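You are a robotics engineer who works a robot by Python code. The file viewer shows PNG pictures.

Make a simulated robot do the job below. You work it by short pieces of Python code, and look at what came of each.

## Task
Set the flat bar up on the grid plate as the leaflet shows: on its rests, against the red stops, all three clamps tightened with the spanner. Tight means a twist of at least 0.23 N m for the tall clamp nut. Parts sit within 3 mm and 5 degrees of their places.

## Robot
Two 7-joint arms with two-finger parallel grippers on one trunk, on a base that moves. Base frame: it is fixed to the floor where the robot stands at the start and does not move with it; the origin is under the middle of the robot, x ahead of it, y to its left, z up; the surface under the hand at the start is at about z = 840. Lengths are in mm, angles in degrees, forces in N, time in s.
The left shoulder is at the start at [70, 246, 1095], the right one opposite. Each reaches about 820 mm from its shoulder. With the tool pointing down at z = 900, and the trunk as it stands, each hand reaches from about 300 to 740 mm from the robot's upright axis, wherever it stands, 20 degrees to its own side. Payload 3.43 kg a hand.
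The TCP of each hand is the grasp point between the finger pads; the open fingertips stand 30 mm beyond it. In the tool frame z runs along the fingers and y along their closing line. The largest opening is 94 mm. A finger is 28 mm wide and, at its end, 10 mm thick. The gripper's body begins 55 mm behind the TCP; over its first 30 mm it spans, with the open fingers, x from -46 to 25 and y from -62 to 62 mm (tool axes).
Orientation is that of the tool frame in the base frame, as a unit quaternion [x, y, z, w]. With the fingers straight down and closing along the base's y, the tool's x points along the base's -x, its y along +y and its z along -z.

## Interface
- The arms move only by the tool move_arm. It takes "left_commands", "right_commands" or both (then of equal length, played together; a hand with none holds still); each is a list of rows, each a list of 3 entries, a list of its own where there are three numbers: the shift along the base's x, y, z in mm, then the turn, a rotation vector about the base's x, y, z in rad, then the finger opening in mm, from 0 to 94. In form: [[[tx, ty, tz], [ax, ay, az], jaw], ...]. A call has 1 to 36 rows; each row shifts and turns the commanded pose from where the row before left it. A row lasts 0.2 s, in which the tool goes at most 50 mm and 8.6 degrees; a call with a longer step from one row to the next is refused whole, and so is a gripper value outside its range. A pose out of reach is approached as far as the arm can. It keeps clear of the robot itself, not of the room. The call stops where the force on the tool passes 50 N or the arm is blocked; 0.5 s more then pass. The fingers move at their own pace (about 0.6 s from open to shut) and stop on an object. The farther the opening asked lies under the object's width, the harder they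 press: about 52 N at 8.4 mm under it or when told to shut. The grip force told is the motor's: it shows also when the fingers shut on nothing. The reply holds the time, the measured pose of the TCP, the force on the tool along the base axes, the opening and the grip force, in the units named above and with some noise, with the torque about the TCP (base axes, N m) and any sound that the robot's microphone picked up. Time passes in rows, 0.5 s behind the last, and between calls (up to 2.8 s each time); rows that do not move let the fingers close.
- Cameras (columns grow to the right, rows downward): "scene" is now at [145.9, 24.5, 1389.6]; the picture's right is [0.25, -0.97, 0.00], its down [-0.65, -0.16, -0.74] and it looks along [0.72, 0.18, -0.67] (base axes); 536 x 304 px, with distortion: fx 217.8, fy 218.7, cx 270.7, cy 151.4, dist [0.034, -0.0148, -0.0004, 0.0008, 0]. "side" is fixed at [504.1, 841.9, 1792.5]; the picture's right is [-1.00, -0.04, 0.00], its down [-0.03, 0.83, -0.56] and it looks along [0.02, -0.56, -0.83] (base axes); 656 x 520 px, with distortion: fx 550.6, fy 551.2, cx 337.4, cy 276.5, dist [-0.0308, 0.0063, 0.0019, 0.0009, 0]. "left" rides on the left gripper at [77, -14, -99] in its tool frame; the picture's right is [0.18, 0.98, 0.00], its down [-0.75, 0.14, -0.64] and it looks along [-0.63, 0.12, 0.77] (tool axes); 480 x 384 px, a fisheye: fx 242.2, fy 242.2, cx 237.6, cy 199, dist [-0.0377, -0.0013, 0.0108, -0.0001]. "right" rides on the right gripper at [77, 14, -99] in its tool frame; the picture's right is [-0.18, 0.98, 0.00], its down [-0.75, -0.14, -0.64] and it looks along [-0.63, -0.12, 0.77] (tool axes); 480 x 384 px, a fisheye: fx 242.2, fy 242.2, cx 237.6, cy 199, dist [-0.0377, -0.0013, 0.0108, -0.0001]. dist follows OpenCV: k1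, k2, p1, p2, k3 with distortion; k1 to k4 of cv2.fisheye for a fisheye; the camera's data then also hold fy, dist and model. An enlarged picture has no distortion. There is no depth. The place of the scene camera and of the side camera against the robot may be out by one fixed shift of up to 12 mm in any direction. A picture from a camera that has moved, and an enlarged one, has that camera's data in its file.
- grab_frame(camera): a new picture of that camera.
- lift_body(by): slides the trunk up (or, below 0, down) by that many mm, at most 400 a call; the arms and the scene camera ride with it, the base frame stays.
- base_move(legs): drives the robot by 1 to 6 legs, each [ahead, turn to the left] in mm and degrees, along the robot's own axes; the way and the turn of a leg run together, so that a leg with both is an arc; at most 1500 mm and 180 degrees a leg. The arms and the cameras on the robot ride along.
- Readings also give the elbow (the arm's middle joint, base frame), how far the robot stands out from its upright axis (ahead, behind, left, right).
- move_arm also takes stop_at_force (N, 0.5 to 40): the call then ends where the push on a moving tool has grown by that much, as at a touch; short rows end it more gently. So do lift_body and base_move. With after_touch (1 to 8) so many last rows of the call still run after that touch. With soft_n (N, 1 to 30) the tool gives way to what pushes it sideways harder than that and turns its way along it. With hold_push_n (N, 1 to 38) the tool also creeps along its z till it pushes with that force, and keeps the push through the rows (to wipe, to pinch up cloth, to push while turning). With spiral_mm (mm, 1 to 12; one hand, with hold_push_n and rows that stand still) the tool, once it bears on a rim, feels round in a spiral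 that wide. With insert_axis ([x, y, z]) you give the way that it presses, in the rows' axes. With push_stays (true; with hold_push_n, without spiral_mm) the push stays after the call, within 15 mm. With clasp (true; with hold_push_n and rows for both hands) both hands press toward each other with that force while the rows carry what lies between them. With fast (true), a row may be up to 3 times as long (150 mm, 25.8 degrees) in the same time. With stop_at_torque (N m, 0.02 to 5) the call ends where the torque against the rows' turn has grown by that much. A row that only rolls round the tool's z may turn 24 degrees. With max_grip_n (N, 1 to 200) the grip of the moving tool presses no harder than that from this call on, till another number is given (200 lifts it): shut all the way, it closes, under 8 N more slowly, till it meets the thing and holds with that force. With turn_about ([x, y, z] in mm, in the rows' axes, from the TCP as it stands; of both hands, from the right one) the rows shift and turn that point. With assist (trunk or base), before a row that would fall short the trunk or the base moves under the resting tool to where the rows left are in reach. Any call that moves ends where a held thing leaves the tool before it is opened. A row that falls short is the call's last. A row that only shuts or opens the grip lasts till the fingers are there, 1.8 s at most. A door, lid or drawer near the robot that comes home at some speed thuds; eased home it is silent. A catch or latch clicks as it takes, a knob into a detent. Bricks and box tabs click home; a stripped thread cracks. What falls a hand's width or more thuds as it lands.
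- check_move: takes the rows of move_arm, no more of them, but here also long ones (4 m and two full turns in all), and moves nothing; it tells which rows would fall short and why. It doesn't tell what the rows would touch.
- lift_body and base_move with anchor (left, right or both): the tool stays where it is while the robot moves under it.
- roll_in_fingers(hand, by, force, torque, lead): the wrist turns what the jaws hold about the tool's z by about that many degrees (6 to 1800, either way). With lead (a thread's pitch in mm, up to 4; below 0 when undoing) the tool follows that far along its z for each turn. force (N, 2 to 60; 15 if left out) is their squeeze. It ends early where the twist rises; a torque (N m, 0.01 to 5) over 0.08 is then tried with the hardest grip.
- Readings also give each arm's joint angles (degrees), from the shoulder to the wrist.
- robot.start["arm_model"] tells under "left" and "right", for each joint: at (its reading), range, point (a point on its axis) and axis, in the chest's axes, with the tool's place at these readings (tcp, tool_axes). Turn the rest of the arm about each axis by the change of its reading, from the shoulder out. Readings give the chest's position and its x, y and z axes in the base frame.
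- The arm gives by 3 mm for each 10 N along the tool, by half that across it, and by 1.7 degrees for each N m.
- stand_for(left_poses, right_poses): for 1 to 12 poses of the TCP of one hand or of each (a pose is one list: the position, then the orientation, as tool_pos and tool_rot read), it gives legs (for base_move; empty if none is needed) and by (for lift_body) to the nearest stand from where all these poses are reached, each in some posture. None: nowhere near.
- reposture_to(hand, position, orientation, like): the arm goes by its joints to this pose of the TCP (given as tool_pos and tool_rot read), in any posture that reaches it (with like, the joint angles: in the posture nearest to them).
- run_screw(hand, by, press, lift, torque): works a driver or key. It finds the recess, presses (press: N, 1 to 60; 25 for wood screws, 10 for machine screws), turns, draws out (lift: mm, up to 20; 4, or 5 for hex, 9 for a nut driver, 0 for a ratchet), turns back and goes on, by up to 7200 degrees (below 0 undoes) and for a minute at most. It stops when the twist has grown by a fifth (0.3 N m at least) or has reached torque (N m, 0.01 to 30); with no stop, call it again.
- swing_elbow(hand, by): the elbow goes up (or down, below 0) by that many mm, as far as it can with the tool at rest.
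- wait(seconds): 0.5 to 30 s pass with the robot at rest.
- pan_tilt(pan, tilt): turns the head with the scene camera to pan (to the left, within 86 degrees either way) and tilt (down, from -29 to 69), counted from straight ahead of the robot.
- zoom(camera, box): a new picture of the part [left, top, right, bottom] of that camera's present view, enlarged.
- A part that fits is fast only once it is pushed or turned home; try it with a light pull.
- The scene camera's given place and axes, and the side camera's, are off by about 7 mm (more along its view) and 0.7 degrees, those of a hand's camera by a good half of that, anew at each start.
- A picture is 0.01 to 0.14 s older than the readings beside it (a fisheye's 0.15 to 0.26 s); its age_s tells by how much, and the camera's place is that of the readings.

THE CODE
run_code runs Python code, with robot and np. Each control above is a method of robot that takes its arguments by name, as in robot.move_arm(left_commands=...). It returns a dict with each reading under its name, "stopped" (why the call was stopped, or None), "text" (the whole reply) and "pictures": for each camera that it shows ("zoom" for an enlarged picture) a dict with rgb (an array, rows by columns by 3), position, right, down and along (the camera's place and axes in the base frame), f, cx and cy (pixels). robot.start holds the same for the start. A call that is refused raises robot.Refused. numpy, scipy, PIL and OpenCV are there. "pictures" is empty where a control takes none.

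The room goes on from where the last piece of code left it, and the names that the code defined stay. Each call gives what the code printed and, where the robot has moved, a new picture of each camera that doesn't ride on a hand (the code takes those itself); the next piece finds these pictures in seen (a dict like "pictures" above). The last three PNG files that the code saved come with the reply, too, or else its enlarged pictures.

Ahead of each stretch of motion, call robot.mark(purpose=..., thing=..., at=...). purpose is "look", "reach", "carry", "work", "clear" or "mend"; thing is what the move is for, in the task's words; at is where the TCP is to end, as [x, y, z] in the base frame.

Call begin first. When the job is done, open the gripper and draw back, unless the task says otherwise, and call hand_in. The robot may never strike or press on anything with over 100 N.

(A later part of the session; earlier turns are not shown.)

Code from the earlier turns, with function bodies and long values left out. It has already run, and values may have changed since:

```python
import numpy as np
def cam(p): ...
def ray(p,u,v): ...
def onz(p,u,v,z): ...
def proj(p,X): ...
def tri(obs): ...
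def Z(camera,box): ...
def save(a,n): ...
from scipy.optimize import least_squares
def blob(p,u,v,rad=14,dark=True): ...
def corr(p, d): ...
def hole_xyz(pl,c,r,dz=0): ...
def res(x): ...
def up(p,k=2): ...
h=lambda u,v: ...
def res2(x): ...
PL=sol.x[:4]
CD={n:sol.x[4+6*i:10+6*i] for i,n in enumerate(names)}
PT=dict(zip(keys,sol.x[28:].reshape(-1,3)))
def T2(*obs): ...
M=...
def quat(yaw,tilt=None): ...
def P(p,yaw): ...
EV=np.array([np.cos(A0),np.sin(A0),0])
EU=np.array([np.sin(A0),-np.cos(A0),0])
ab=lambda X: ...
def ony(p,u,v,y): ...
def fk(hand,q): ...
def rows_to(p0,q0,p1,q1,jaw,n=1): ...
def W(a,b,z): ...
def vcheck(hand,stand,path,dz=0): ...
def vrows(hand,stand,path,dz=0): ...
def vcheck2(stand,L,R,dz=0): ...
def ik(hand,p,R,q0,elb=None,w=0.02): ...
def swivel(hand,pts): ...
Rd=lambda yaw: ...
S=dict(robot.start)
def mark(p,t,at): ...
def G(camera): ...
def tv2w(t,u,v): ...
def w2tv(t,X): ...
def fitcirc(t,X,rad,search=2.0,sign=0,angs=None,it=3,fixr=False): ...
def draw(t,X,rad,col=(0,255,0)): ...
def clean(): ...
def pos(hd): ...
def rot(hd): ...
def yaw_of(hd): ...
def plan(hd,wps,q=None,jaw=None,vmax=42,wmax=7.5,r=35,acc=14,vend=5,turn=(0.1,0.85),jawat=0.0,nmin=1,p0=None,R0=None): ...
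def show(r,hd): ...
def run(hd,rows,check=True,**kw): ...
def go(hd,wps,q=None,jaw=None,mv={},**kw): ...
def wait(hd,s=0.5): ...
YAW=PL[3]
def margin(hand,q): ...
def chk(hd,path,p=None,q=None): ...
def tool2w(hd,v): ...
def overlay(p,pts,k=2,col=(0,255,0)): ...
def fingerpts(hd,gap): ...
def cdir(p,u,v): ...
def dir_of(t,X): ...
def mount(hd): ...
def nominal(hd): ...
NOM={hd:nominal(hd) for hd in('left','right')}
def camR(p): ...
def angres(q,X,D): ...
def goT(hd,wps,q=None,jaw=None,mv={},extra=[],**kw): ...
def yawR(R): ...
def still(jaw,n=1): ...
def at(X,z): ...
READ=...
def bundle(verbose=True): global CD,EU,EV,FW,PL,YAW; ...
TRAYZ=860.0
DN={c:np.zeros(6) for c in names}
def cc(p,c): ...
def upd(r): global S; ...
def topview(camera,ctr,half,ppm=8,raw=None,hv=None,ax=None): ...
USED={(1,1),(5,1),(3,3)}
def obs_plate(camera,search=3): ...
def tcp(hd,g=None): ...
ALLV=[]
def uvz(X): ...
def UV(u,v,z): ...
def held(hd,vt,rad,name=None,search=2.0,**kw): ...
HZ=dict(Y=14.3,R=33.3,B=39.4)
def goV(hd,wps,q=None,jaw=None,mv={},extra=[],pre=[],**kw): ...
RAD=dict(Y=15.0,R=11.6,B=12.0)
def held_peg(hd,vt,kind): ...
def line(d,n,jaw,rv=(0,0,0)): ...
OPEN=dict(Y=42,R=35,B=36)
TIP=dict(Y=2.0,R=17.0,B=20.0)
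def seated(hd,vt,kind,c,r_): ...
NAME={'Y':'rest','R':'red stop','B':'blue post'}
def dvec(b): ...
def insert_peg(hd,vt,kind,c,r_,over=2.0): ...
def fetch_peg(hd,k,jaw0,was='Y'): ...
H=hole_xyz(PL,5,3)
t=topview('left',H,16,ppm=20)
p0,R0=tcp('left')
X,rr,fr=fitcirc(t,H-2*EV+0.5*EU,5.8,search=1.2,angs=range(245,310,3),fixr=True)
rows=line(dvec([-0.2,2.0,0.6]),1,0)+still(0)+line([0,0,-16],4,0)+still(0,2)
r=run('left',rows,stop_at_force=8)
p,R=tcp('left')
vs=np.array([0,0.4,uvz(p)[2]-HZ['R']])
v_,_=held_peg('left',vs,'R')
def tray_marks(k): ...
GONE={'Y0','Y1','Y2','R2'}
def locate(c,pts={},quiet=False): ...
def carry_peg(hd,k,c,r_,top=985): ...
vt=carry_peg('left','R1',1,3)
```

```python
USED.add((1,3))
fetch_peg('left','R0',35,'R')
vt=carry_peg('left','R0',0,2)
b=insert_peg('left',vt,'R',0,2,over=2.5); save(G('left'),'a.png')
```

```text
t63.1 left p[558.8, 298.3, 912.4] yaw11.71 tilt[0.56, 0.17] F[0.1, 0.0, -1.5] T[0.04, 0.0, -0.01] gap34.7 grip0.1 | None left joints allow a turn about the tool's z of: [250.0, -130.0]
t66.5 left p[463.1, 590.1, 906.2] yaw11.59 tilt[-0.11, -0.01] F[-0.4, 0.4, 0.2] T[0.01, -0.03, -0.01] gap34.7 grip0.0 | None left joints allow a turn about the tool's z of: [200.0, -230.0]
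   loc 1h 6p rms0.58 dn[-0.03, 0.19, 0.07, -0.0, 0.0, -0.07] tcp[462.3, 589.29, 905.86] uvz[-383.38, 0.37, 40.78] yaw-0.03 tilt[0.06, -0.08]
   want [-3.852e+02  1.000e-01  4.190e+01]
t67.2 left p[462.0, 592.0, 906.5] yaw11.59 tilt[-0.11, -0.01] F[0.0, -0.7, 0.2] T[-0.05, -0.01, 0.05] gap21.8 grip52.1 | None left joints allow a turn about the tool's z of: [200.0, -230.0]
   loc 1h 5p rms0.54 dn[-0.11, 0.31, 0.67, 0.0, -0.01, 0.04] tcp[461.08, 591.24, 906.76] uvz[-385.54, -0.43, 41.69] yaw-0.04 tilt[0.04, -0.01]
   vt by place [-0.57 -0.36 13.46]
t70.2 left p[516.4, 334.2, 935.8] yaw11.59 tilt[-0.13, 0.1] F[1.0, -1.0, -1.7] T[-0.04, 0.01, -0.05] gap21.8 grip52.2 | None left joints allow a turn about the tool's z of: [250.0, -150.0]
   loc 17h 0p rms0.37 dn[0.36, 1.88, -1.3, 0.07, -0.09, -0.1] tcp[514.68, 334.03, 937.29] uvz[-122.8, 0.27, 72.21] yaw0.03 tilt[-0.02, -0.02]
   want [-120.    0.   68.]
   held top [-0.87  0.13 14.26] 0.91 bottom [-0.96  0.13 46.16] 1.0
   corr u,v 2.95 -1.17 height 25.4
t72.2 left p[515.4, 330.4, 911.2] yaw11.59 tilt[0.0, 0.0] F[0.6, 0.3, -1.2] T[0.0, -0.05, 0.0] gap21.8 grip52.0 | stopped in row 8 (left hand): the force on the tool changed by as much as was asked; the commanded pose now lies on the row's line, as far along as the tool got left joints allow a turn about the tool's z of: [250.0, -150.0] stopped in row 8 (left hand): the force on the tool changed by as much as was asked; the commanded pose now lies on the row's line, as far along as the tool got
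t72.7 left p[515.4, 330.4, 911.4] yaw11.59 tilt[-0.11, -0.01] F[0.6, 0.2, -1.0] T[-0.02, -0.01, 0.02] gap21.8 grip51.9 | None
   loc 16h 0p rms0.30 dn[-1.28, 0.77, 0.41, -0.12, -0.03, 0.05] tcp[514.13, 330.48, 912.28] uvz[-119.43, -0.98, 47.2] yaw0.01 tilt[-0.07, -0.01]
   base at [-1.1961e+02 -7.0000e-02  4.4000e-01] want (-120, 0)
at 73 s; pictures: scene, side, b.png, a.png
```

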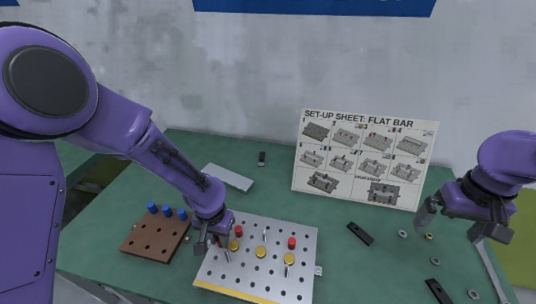

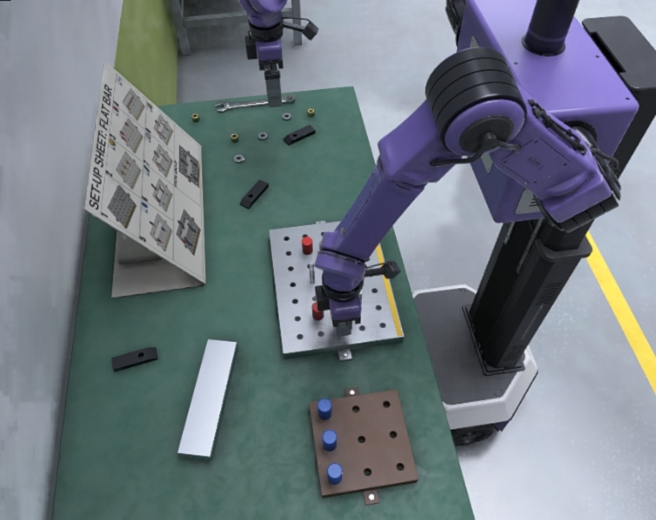

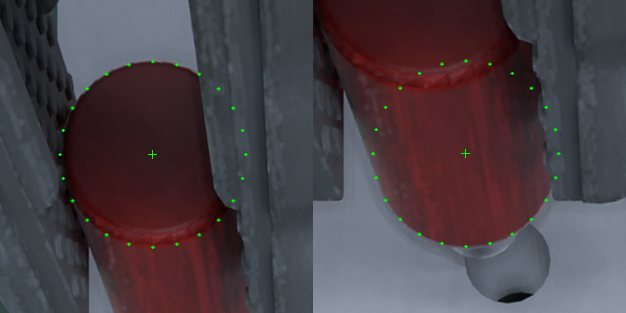

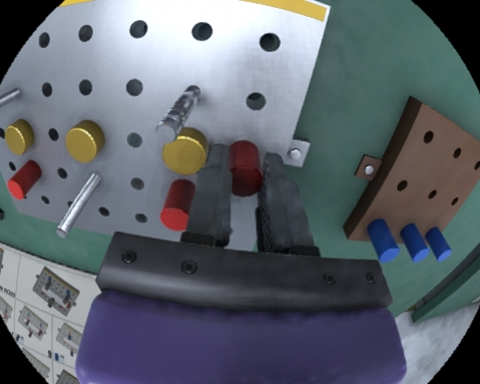

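```python
USED.add((0,2))
for k in M:
    X,e=T2(*M[k]); PT[k]=X
    if k.startswith('bar'): print(k,X.round(1),e)
BC=np.mean([PT[k] for k in('bar_far_r','bar_near_r','bar_near_l','bar_far_l')],0)
d=(PT['bar_near_l']+PT['bar_far_l']-PT['bar_near_r']-PT['bar_far_r']); d[2]=0; BD=d/np.linalg.norm(d); BY=np.degrees(np.arctan2(BD[1],BD[0]))-180
print(BC,BY)
t=topview('side',at(BC,865),125,ppm=4,hv=45,ax=(-BD,np.cross([0,0,1],-BD))); 
for sx in(-1,1):
    for sy in(-1,1): draw(t,at(BC,865)+sx*107.5*t['e1']+sy*27.5*t['e2'],0.1)
save(t['ov'],'a.png')
GB=at(BC-25*BD,875)
p,R=tcp('left')
print(chk('left',[(*at(p,985),YAW),(*at(GB,960),BY),(*GB,BY),(*at(GB,990),BY),(*UV(28,-2,125),YAW-90),(*UV(28,-2,48),YAW-90)]))
```

```text
bar_far_r [767.  361.1 864.3] [0.1, 0.1]
bar_near_r [712.7 364.2 864.9] [0.2, 0.2]
bar_near_l [725.4 578.8 865.1] [0.3, 0.3]
bar_far_l [781.  575.7 864. ] [0.5, 0.5]
bar_near_l_b [726.  578.9 840.9] [0.1, 0.1]
[746.52397724 469.93927374 864.57545326] -93.56364272359819
every row is in reach
at 73 s; pictures: scene, side, a.png
```

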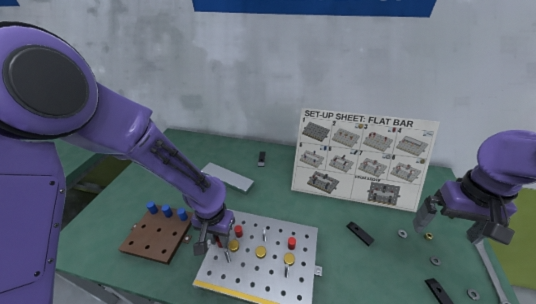

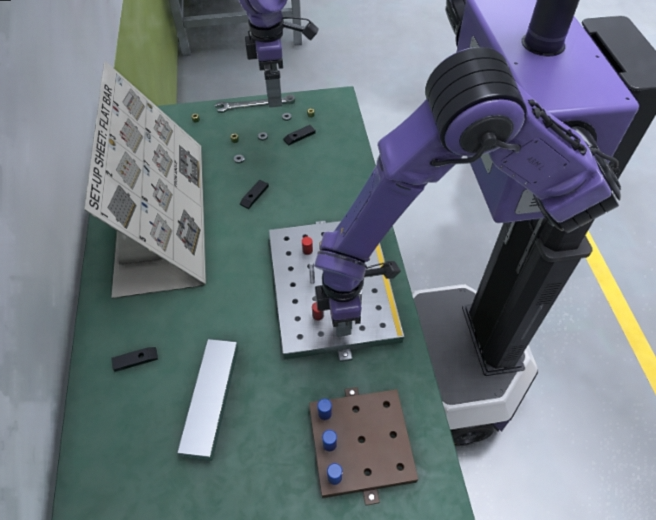

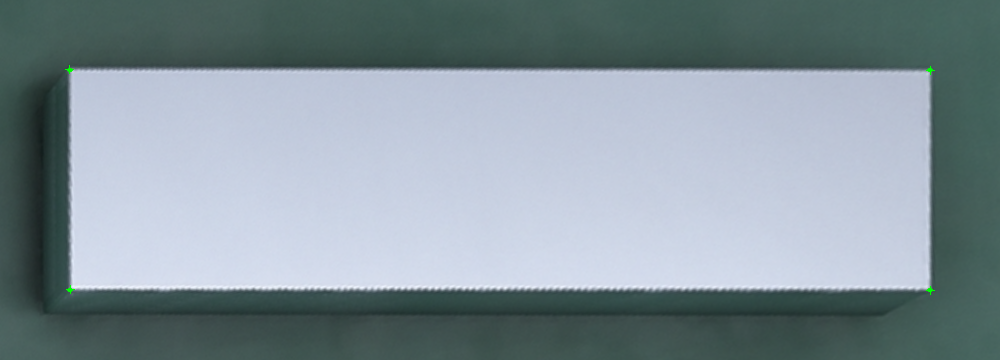

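```python
p,R=tcp('left')
mark('clear','red stop',at(p,975)); run('left',still(35))
mark('reach','flat bar',GB)
rows=plan('left',[at(p,980),at(GB,950),at(GB,876)],quat(BY),80,p0=p,R0=R,r=45,vend=3,acc=12,jawat=0.2,turn=(0.1,0.8),wmax=8.4)+still(80)
print(len(rows)); run('left',rows)
p,R=locate('left'); print(GB, (p-GB)@BD,(p-GB)@np.cross([0,0,1],BD))
t=topview('left',at(BC,865),110,ppm=4,hv=45,ax=(-BD,np.cross([0,0,1],-BD))); 
for sx in np.linspace(-1,1,15):
    for sy in(-1,1): draw(t,at(BC,865)+sx*107.5*t['e1']+sy*27.5*t['e2'],0.1)
save(t['ov'],'b.png'); save(G('left'),'a.png')
```

```text
t73.2 left p[515.5, 330.4, 911.3] yaw11.59 tilt[0.0, 0.0] F[0.4, -1.0, 1.0] T[0.01, 0.0, -0.03] gap34.9 grip0.1 | None left joints allow a turn about the tool's z of: [250.0, -150.0]
23
t77.9 left p[745.5, 446.5, 875.7] yaw-93.56 tilt[0.01, 0.16] F[0.0, -0.2, 0.3] T[0.01, 0.02, -0.02] gap80.5 grip0.0 | None left joints allow a turn about the tool's z of: [100.0, -270.0]
   loc 1h 0p rms0.17 dn[-0.04, 0.24, -0.74, -0.03, -0.05, -0.03] tcp[744.29, 445.8, 877.6] uvz[-186.05, 247.69, 12.52] yaw-105.08 tilt[-0.02, -0.03]
[744.97004712 444.98761445 875.        ] 0.7676250849462435 0.7305844806678513
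at 78 s; pictures: scene, side, b.png, a.png
```

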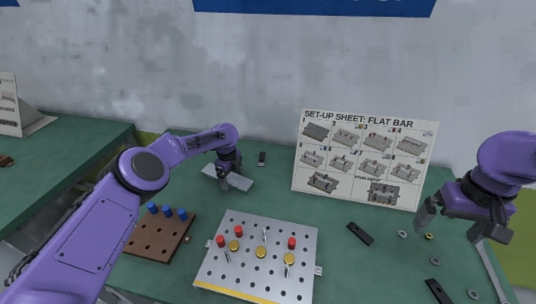

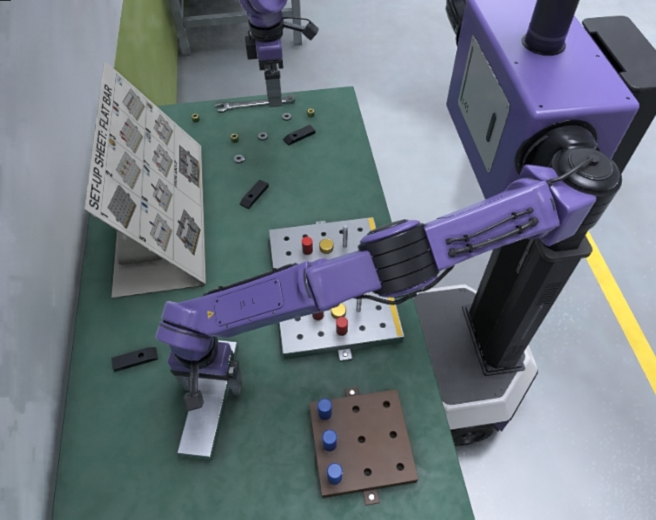

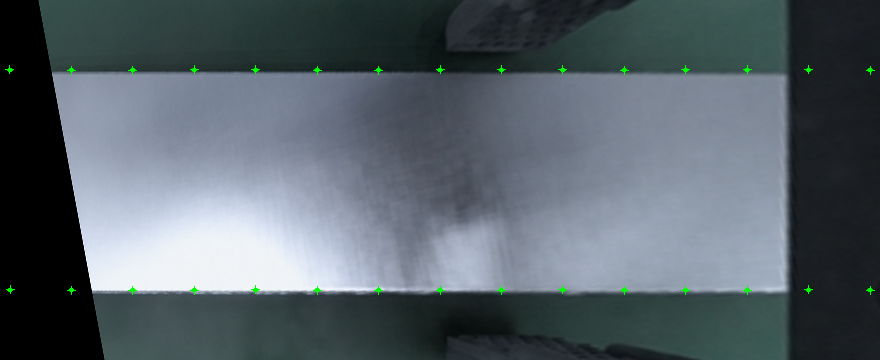

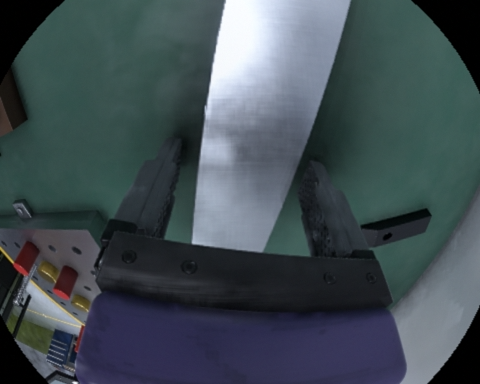

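```python
mark('reach','flat bar',at(GB,873.5))
run('left',line([0.1,-0.8,-4],1,80)+still(0))
p,R=locate('left'); pB=p.copy(); RB=R
vB=R.inv().apply(at(BC,840)-p); print('bar bottom centre in tool',vB)
mark('carry','flat bar',UV(24,1,48))
run('left',line([0,0,6],1,0)+line([0,0,24],2,0)+still(0,3))
p,R=tcp('left'); print(p); save(Z('scene',[180,135,280,205]),'a.png')
```

```text
t79.1 left p[744.9, 446.0, 874.3] yaw-93.56 tilt[0.17, 0.16] F[2.4, 1.5, 2.3] T[-0.02, 0.03, 0.0] gap55.7 grip52.0 | None left joints allow a turn about the tool's z of: [100.0, -270.0]
   loc 2h 0p rms0.28 dn[-0.56, 1.2, 0.37, -0.03, 0.04, -0.05] tcp[744.88, 446.15, 874.23] uvz[-186.27, 248.34, 9.16] yaw-104.99 tilt[0.04, 0.08]
bar bottom centre in tool [23.85713423  0.18746945 34.22501247]
t81.4 left p[746.4, 444.5, 901.6] yaw-93.49 tilt[-0.17, -0.32] F[0.1, 0.0, -8.4] T[-0.19, 0.0, 0.04] gap55.7 grip51.9 | None left joints allow a turn about the tool's z of: [100.0, -270.0]
[744.82718699 445.92902886 901.14913215]
at 81 s; pictures: scene, side, a.png
```

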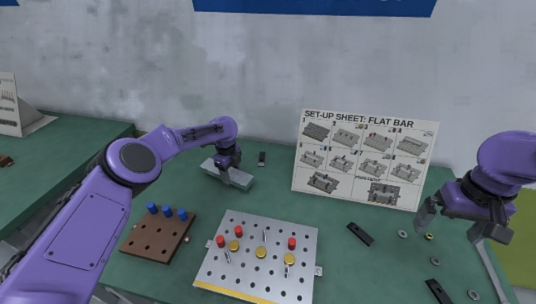

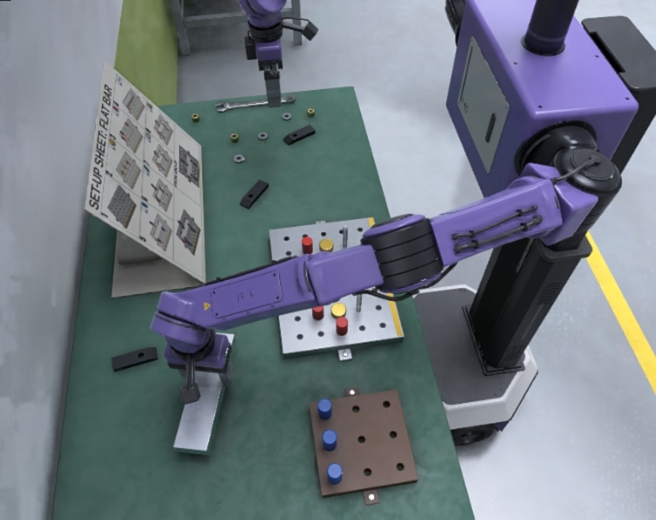

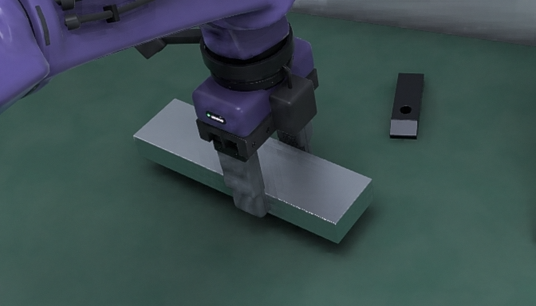

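```python
p,R=tcp('left'); hov=UV(28,-3.3,108)
goV('left',[at(p,985),hov],quat(YAW-90,tilt=0.3*EV),r=60,vend=3,acc=11,vmax=38,extra=still(0))
p,R=locate('left')
def bar_outline(p,R,dz): return [p+R.apply(vB+[sx*107.5,sy*27.5,-dz]) for sx in np.linspace(-1,1,15) for sy in(-1,1)]
c=p+R.apply(vB+[0,0,-25]); print(uvz(c))
t=topview('left',c,110,ppm=4,hv=45)
for X in bar_outline(p,R,25): draw(t,X,0.1)
save(t['ov'],'b.png')
locate('side'); locate('scene')
zs=cc(Z('side',[255,200,400,345]),'side'); zc=cc(Z('scene',[200,175,320,290]),'scene')
save(overlay(zs,bar_outline(p,R,25)+bar_outline(p,R,0)),'a.png'); save(overlay(zc,bar_outline(p,R,25)+bar_outline(p,R,0)),'c.png')
```

```text
t85.2 left p[541.9, 185.7, 971.3] yaw-78.39 tilt[-0.27, 0.22] F[-0.2, 0.1, -8.5] T[-0.18, -0.03, -0.01] gap55.7 grip52.0 | None left joints allow a turn about the tool's z of: [190.0, -130.0]
   loc 8h 0p rms0.18 dn[1.04, 1.37, 0.86, -0.09, -0.01, 0.08] tcp[542.24, 184.29, 972.85] uvz[29.42, -2.87, 107.78] yaw-90.00 tilt[-0.25, -0.09]
[ 5.52650366 -2.70173128 98.65606167]
side 16 0.0818357993647259 [ 0.03 -0.04  0.16  0.   -0.01 -0.01]
scene 14 0.14030512702440698 [-0.13  0.07 -0.04 -0.01 -0.    0.01]
at 85 s; pictures: scene, side, b.png, a.png, c.png
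```

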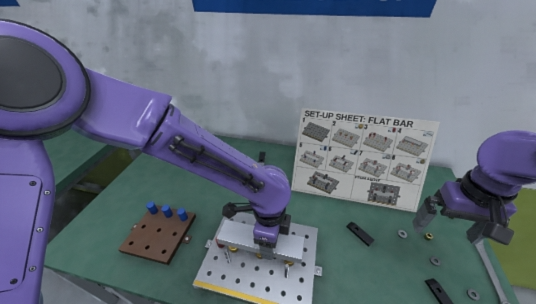

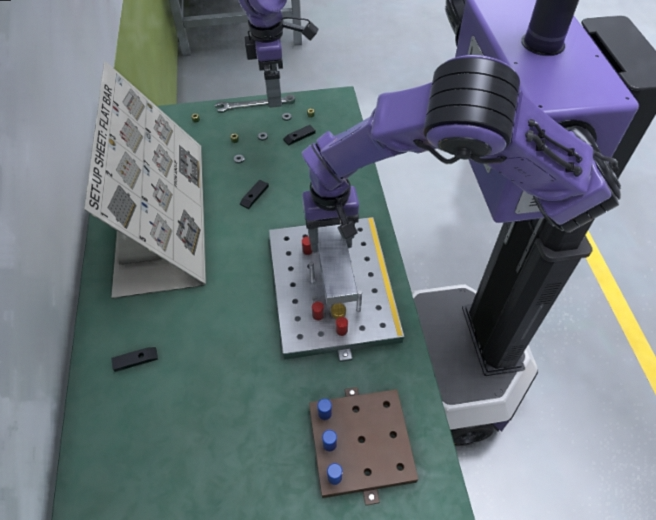

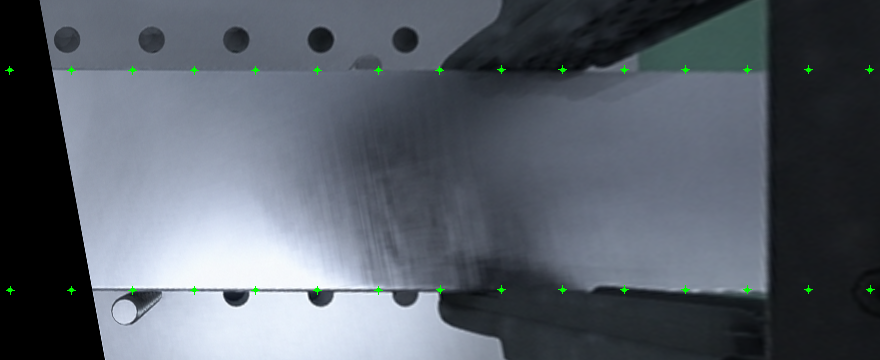

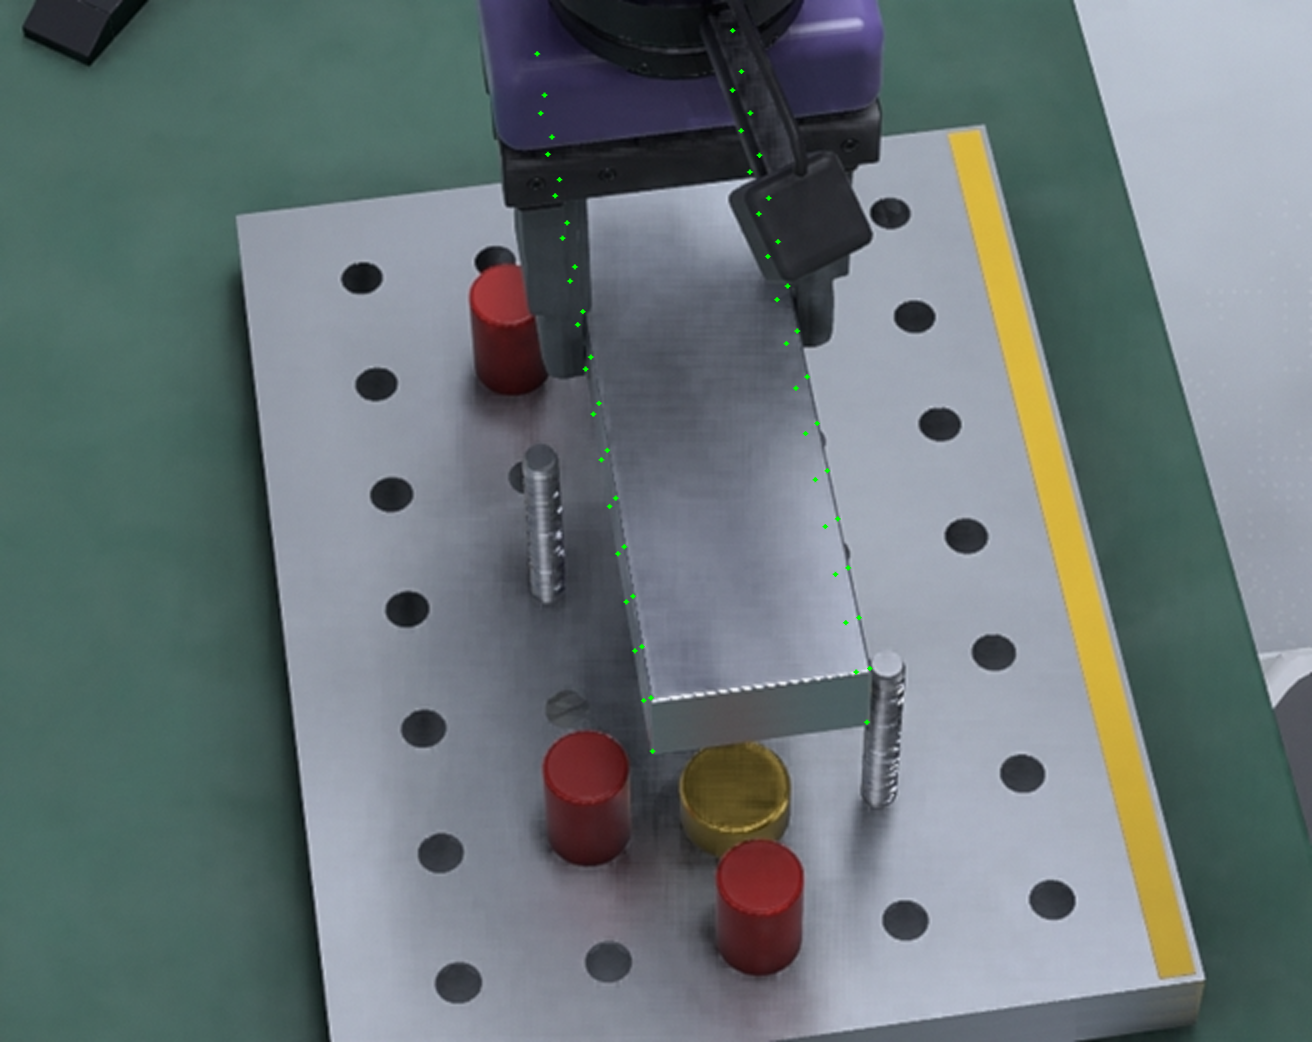

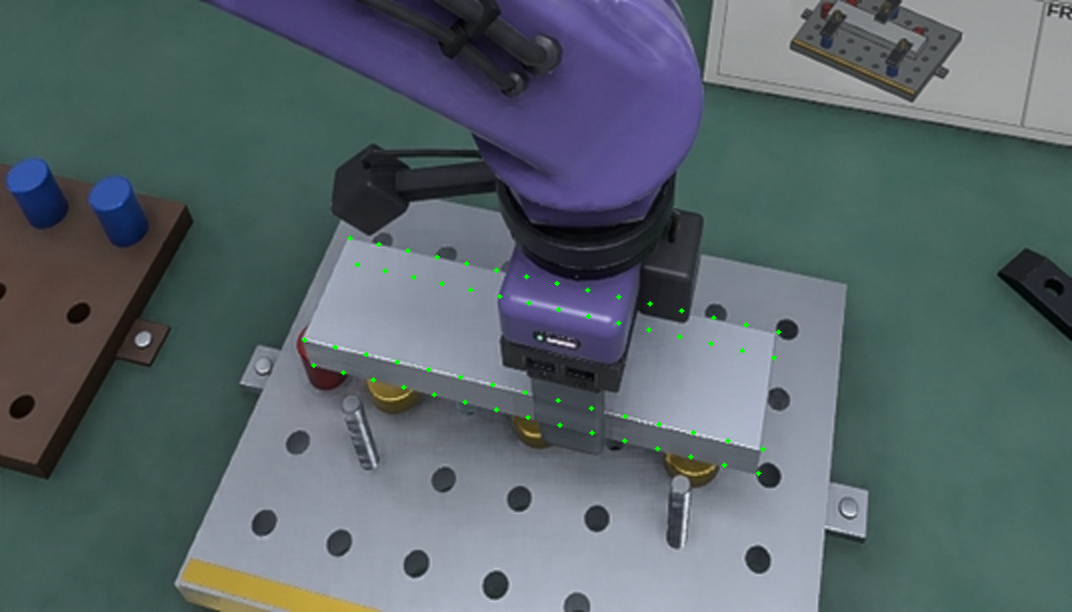

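```python
p,R=tcp('left')
mark('carry','flat bar',UV(27.5,-2.6,48.5))
rows=plan('left',[UV(27.8,-2.8,55)],None,p0=p,R0=R,vmax=14,acc=6,vend=3)
run('left',rows)
r=run('left',line([0,0,-11],4,0)+still(0,2),stop_at_force=6)
wait('left')
p,R=locate('left'); print(uvz(p+R.apply(vB)))
locate('side'); locate('scene')
zs=cc(Z('side',[280,215,390,345]),'side'); save(up(zs),'a.png'); save(up(G('left')),'b.png')
```

```text
t86.7 left p[542.0, 184.6, 921.3] yaw-78.39 tilt[-0.18, 0.14] F[-0.3, 0.5, -8.2] T[-0.21, -0.04, -0.01] gap55.7 grip51.3 | None left joints allow a turn about the tool's z of: [180.0, -120.0]
t88.1 left p[541.1, 186.3, 916.1] yaw-78.39 tilt[-0.27, 0.22] F[-0.3, -0.1, -8.1] T[-0.21, -0.05, 0.03] gap55.7 grip51.6 | stopped in row 5 (left hand): the force on the tool changed by as much as was asked; the commanded pose now lies on the row's line, as far along as the tool got left joints allow a turn about the tool's z of: [180.0, -110.0] stopped in row 5 (left hand): the force on the tool changed by as much as was asked; the commanded pose now lies on the row's line, as far along as the tool got
t88.6 left p[541.2, 186.3, 916.1] yaw-78.39 tilt[-0.27, 0.22] F[-0.2, 0.6, -8.0] T[-0.18, -0.06, -0.02] gap55.7 grip51.9 | None
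   loc 9h 0p rms0.26 dn[-0.01, -0.21, 0.74, -0.04, -0.01, 0.05] tcp[540.88, 185.83, 914.56] uvz[27.64, -3.9, 49.48] yaw-90.02 tilt[-0.29, -0.19]
[ 3.60948912 -3.8123442  15.38130188]
side 15 0.08431147744259931 [ 0.03 -0.04  0.16  0.   -0.   -0.01]
scene 15 0.13582825048148878 [-0.14  0.06 -0.04 -0.01 -0.    0.01]
at 89 s; pictures: scene, side, a.png, b.png
```

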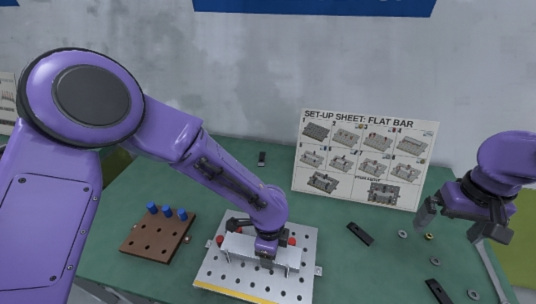

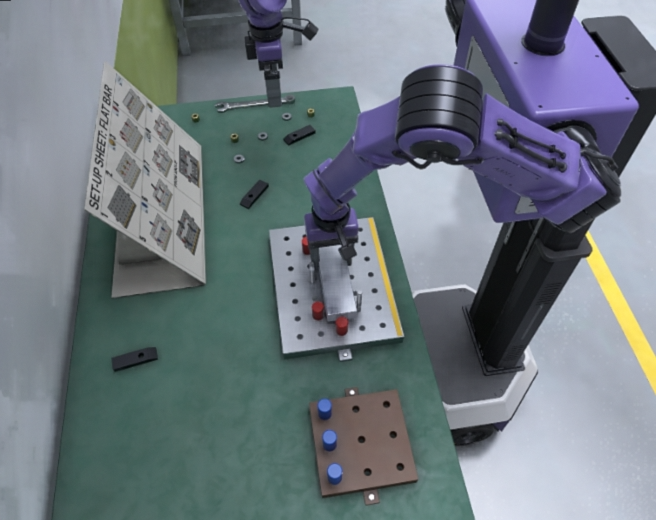

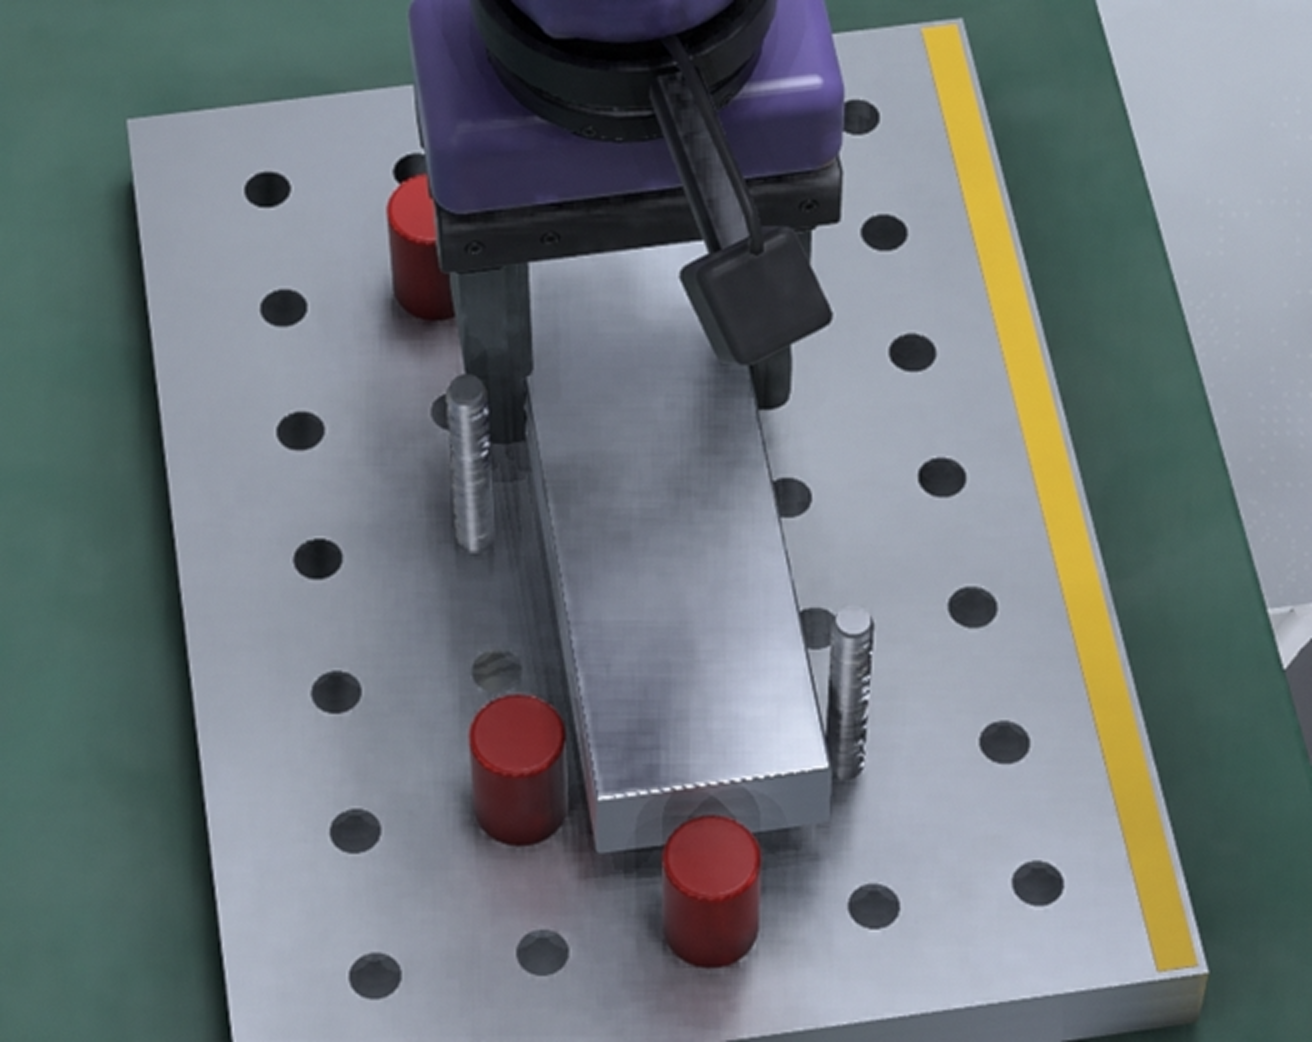

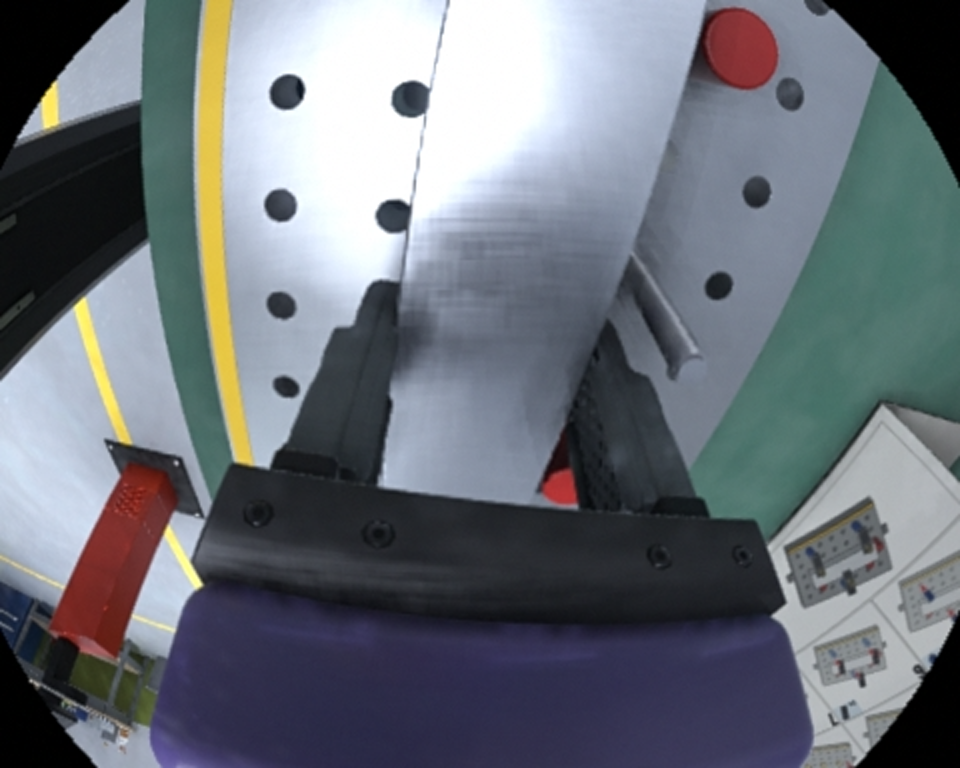

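```python
mark('work','flat bar',UV(23,1.3,48.5))
r=run('left',line(dvec([-2.5,3.5,-0.8]),1,0)+line(dvec([0,4.5,0]),5,0)+still(0,2),stop_at_force=4)
wait('left'); p,R=locate('left'); print(uvz(p+R.apply(vB)))
r=run('left',line(dvec([-5.5,0,0]),6,0)+still(0,2),stop_at_force=4)
wait('left'); p,R=locate('left'); print(uvz(p+R.apply(vB)))
def bar_check(cams=('side',)):
    ims=[]
    for c in cams:
        locate(c,quiet=True)
        t=topview(c,UV(-75,5,39.3),62,ppm=8,hv=52)
        for u in np.linspace(-108.5,106.5,29):
            for v in(28.5,-26.5): draw(t,UV(u,v,39.3),0.05)
        for v in np.linspace(-26.5,28.5,8): draw(t,UV(-108.5,v,39.3),0.05)
        ims.append(t['ov'])
    return np.hstack(ims)
save(bar_check(('side','scene')),'a.png')
```

```text
t90.4 left p[547.1, 189.7, 913.4] yaw-78.14 tilt[-0.34, 0.13] F[-2.0, 1.1, -5.4] T[-0.3, -0.02, 0.1] gap55.7 grip51.8 | stopped in row 6 (left hand): the force on the tool changed by as much as was asked; the commanded pose now lies on the row's line, as far along as the tool got left joints allow a turn about the tool's z of: [180.0, -120.0] stopped in row 6 (left hand): the force on the tool changed by as much as was asked; the commanded pose now lies on the row's line, as far along as the tool got
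t90.9 left p[547.1, 189.7, 913.4] yaw-78.14 tilt[-0.34, 0.13] F[-2.8, 0.5, -6.6] T[-0.29, -0.02, 0.13] gap55.7 grip51.8 | None
   loc 9h 0p rms0.20 dn[0.87, 0.94, 0.6, -0.06, 0.01, 0.01] tcp[545.57, 189.51, 914.26] uvz[24.98, 1.43, 49.18] yaw-89.81 tilt[-0.17, -0.22]
[ 1.02365632  1.408744   15.02705022]
t92.9 left p[545.8, 191.1, 914.2] yaw-78.23 tilt[-0.34, 0.13] F[-0.4, 0.0, -10.2] T[-0.24, -0.05, 0.01] gap55.7 grip52.0 | stopped in row 7 (left hand): the force on the tool changed by as much as was asked; the commanded pose now lies on the row's line, as far along as the tool got left joints allow a turn about the tool's z of: [180.0, -120.0] stopped in row 7 (left hand): the force on the tool changed by as much as was asked; the commanded pose now lies on the row's line, as far along as the tool got
t93.4 left p[545.8, 191.1, 914.2] yaw-78.23 tilt[-0.34, 0.13] F[-1.2, -0.5, -9.0] T[-0.27, 0.05, 0.04] gap55.7 grip51.5 | None
   loc 9h 0p rms0.26 dn[1.85, 0.95, 0.86, -0.02, 0.04, 0.06] tcp[545.0, 192.15, 914.38] uvz[22.28, 1.41, 49.3] yaw-89.92 tilt[-0.16, -0.21]
[-1.67485549  1.43705037 15.14085065]
at 93 s; pictures: scene, side, a.png
```

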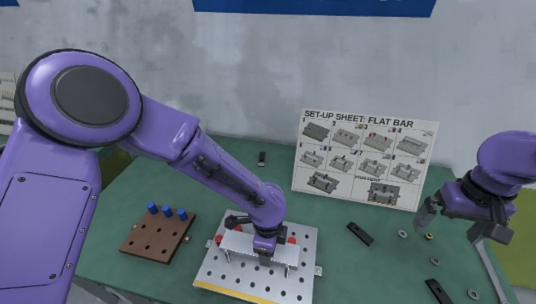

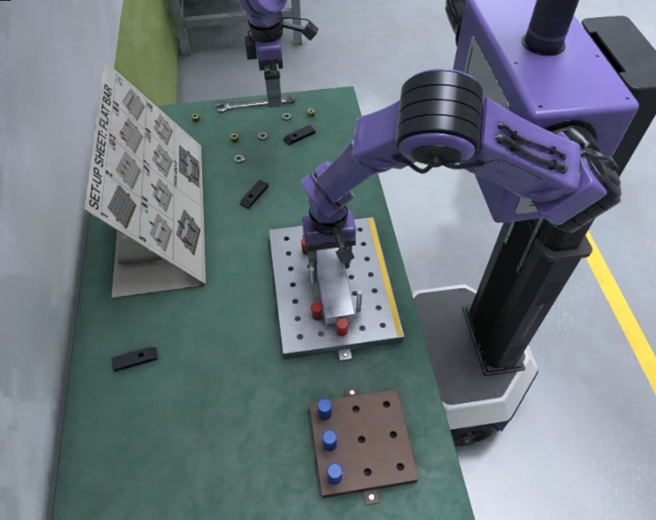

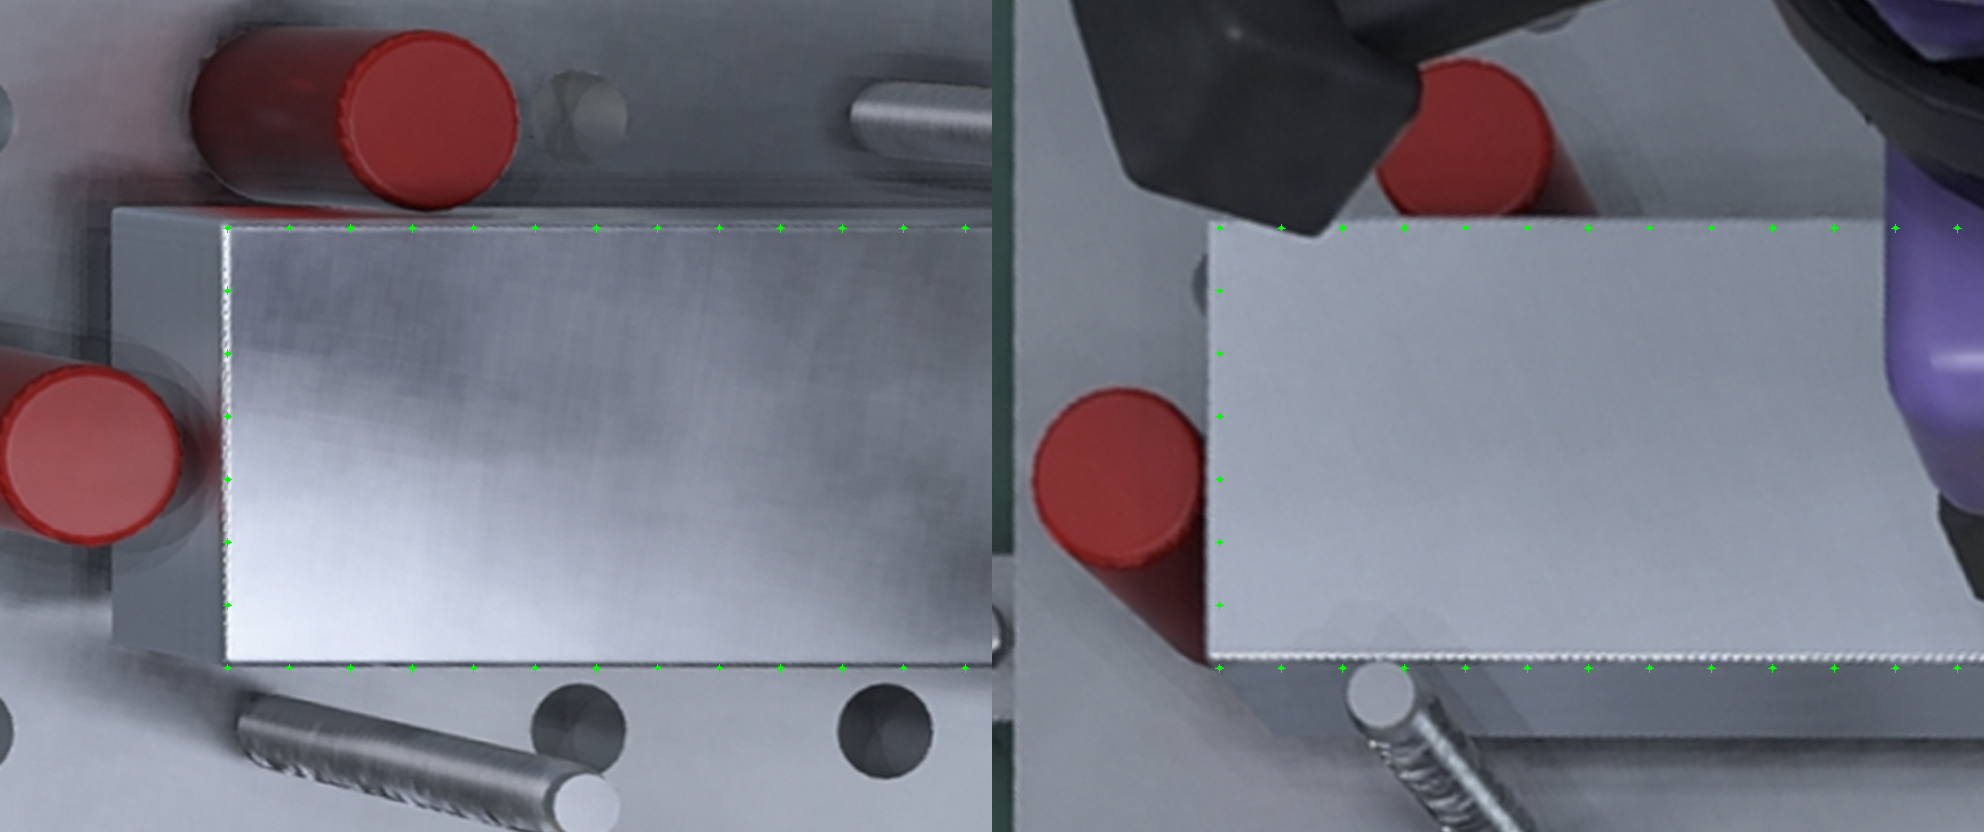

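```python
mark('work','flat bar',UV(22.3,1.5,48.5))
r=run('left',line(dvec([-0.3,0.3,-3.4]),2,0)+still(0,3))
p,R=locate('left'); print(uvz(p+R.apply(vB)))
for seq in ([(5,0),(1,0),(3,4)],):
    path=[(*at(p,985),YAW-90)]
    for k,cr in zip(('B2','B1','B0'),seq):
        H=hole_xyz(PL,*cr)
        path+=[(*at(PT[k],975),YAW),(*at(PT[k],910),YAW),(*at(PT[k],1003),YAW),(*at(H,1003),YAW),(*at(H,912),YAW),(*at(H,985),YAW)]
    print(chk('left',path))
print(S['left_joint angles'],swivel('left',fk('left',S['left_joint angles'])[2]))
```

```text
t94.4 left p[545.5, 191.0, 914.0] yaw-78.23 tilt[-0.02, 0.16] F[0.2, -1.8, 0.2] T[-0.32, -0.1, 0.11] gap55.7 grip52.0 | None left joints allow a turn about the tool's z of: [180.0, -120.0]
   loc 9h 0p rms0.27 dn[0.8, 0.89, 0.2, -0.04, 0.02, 0.01] tcp[544.7, 192.04, 914.12] uvz[22.33, 1.09, 49.05] yaw-89.89 tilt[-0.07, 0.01]
[-1.57424329  1.24107738 14.85124978]
every row is in reach
[130.9, 6.0, 29.1, 114.8, -42.8, -38.0, -16.1] 26.281466098413144
at 94 s; pictures: scene, side, 647_zoom.png, 648_zoom.png, 649_zoom.png
```

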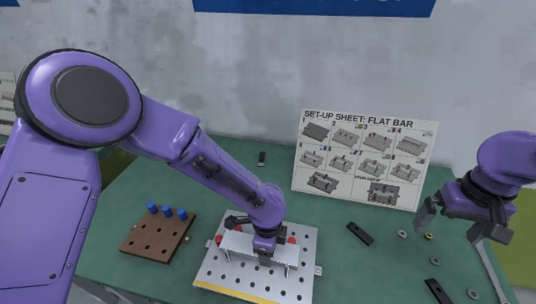

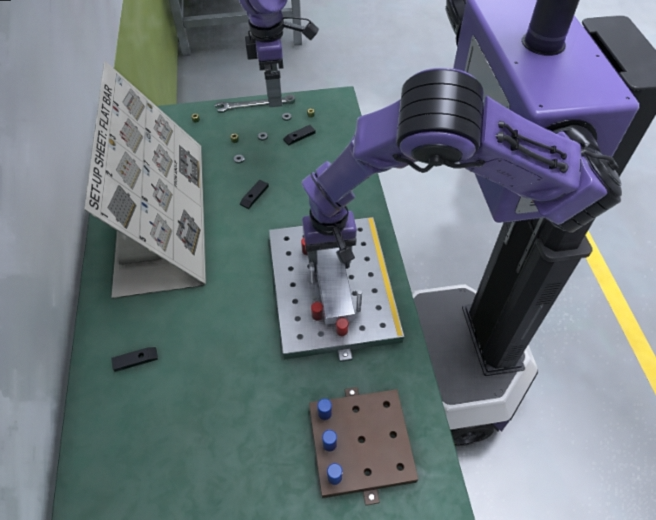

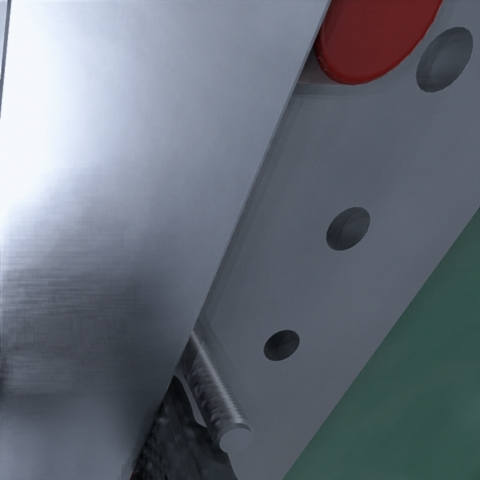

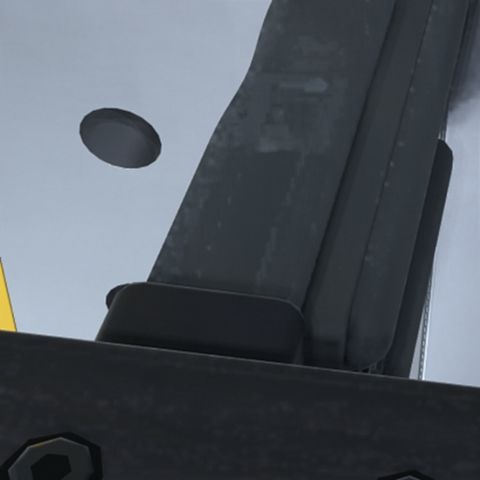

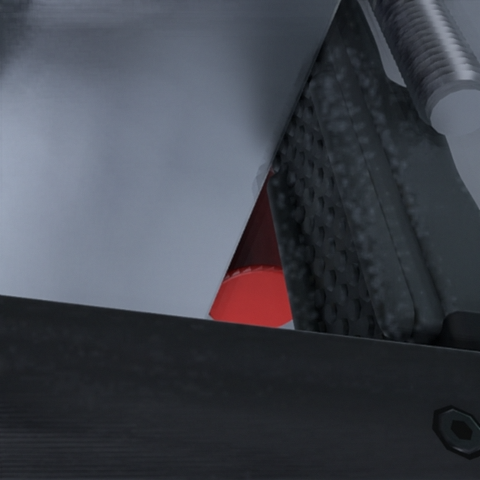

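```python
p,R=tcp('left')
mark('clear','flat bar',at(p,1000)); run('left',still(68))
g=at(PT['B2'],TRAYZ+30+TIP['B']+0.5)
mark('reach','blue post',g)
rows=plan('left',[at(p+3*EU,1008),at(g,985),g],quat(YAW),OPEN['B'],p0=p,R0=R,r=35,vend=3,acc=12,jawat=0.25,turn=(0.17,0.85),wmax=8.4)+still(OPEN['B'])
print(len(rows)); run('left',rows)
def bar_check(cams=('side','scene')):
    ims=[]
    for c in cams:
        locate(c,quiet=True)
        t=topview(c,UV(-8,5,39.3),128,ppm=6,hv=52)
        for u in np.linspace(-108.5,106.5,29):
            for v in(28.5,-26.5): draw(t,UV(u,v,39.3),0.05)
        for v in np.linspace(-26.5,28.5,8): draw(t,UV(-108.5,v,39.3),0.05); draw(t,UV(106.5,v,39.3),0.05)
        ims.append(t['ov'])
    return np.vstack(ims)
save(bar_check(),'a.png')
```

```text
t95.8 left p[545.5, 190.9, 913.4] yaw-78.30 tilt[-0.25, 0.06] F[-0.7, 0.2, 0.1] T[0.0, 0.02, 0.01] gap67.5 grip0.0 | None left joints allow a turn about the tool's z of: [180.0, -120.0]
21
t100.2 left p[538.2, 495.0, 908.3] yaw11.48 tilt[0.0, 0.0] F[0.3, 0.0, -0.8] T[-0.02, -0.01, 0.0] gap35.9 grip0.0 | None left joints allow a turn about the tool's z of: [220.0, -220.0]
at 100 s; pictures: scene, side, a.png
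```

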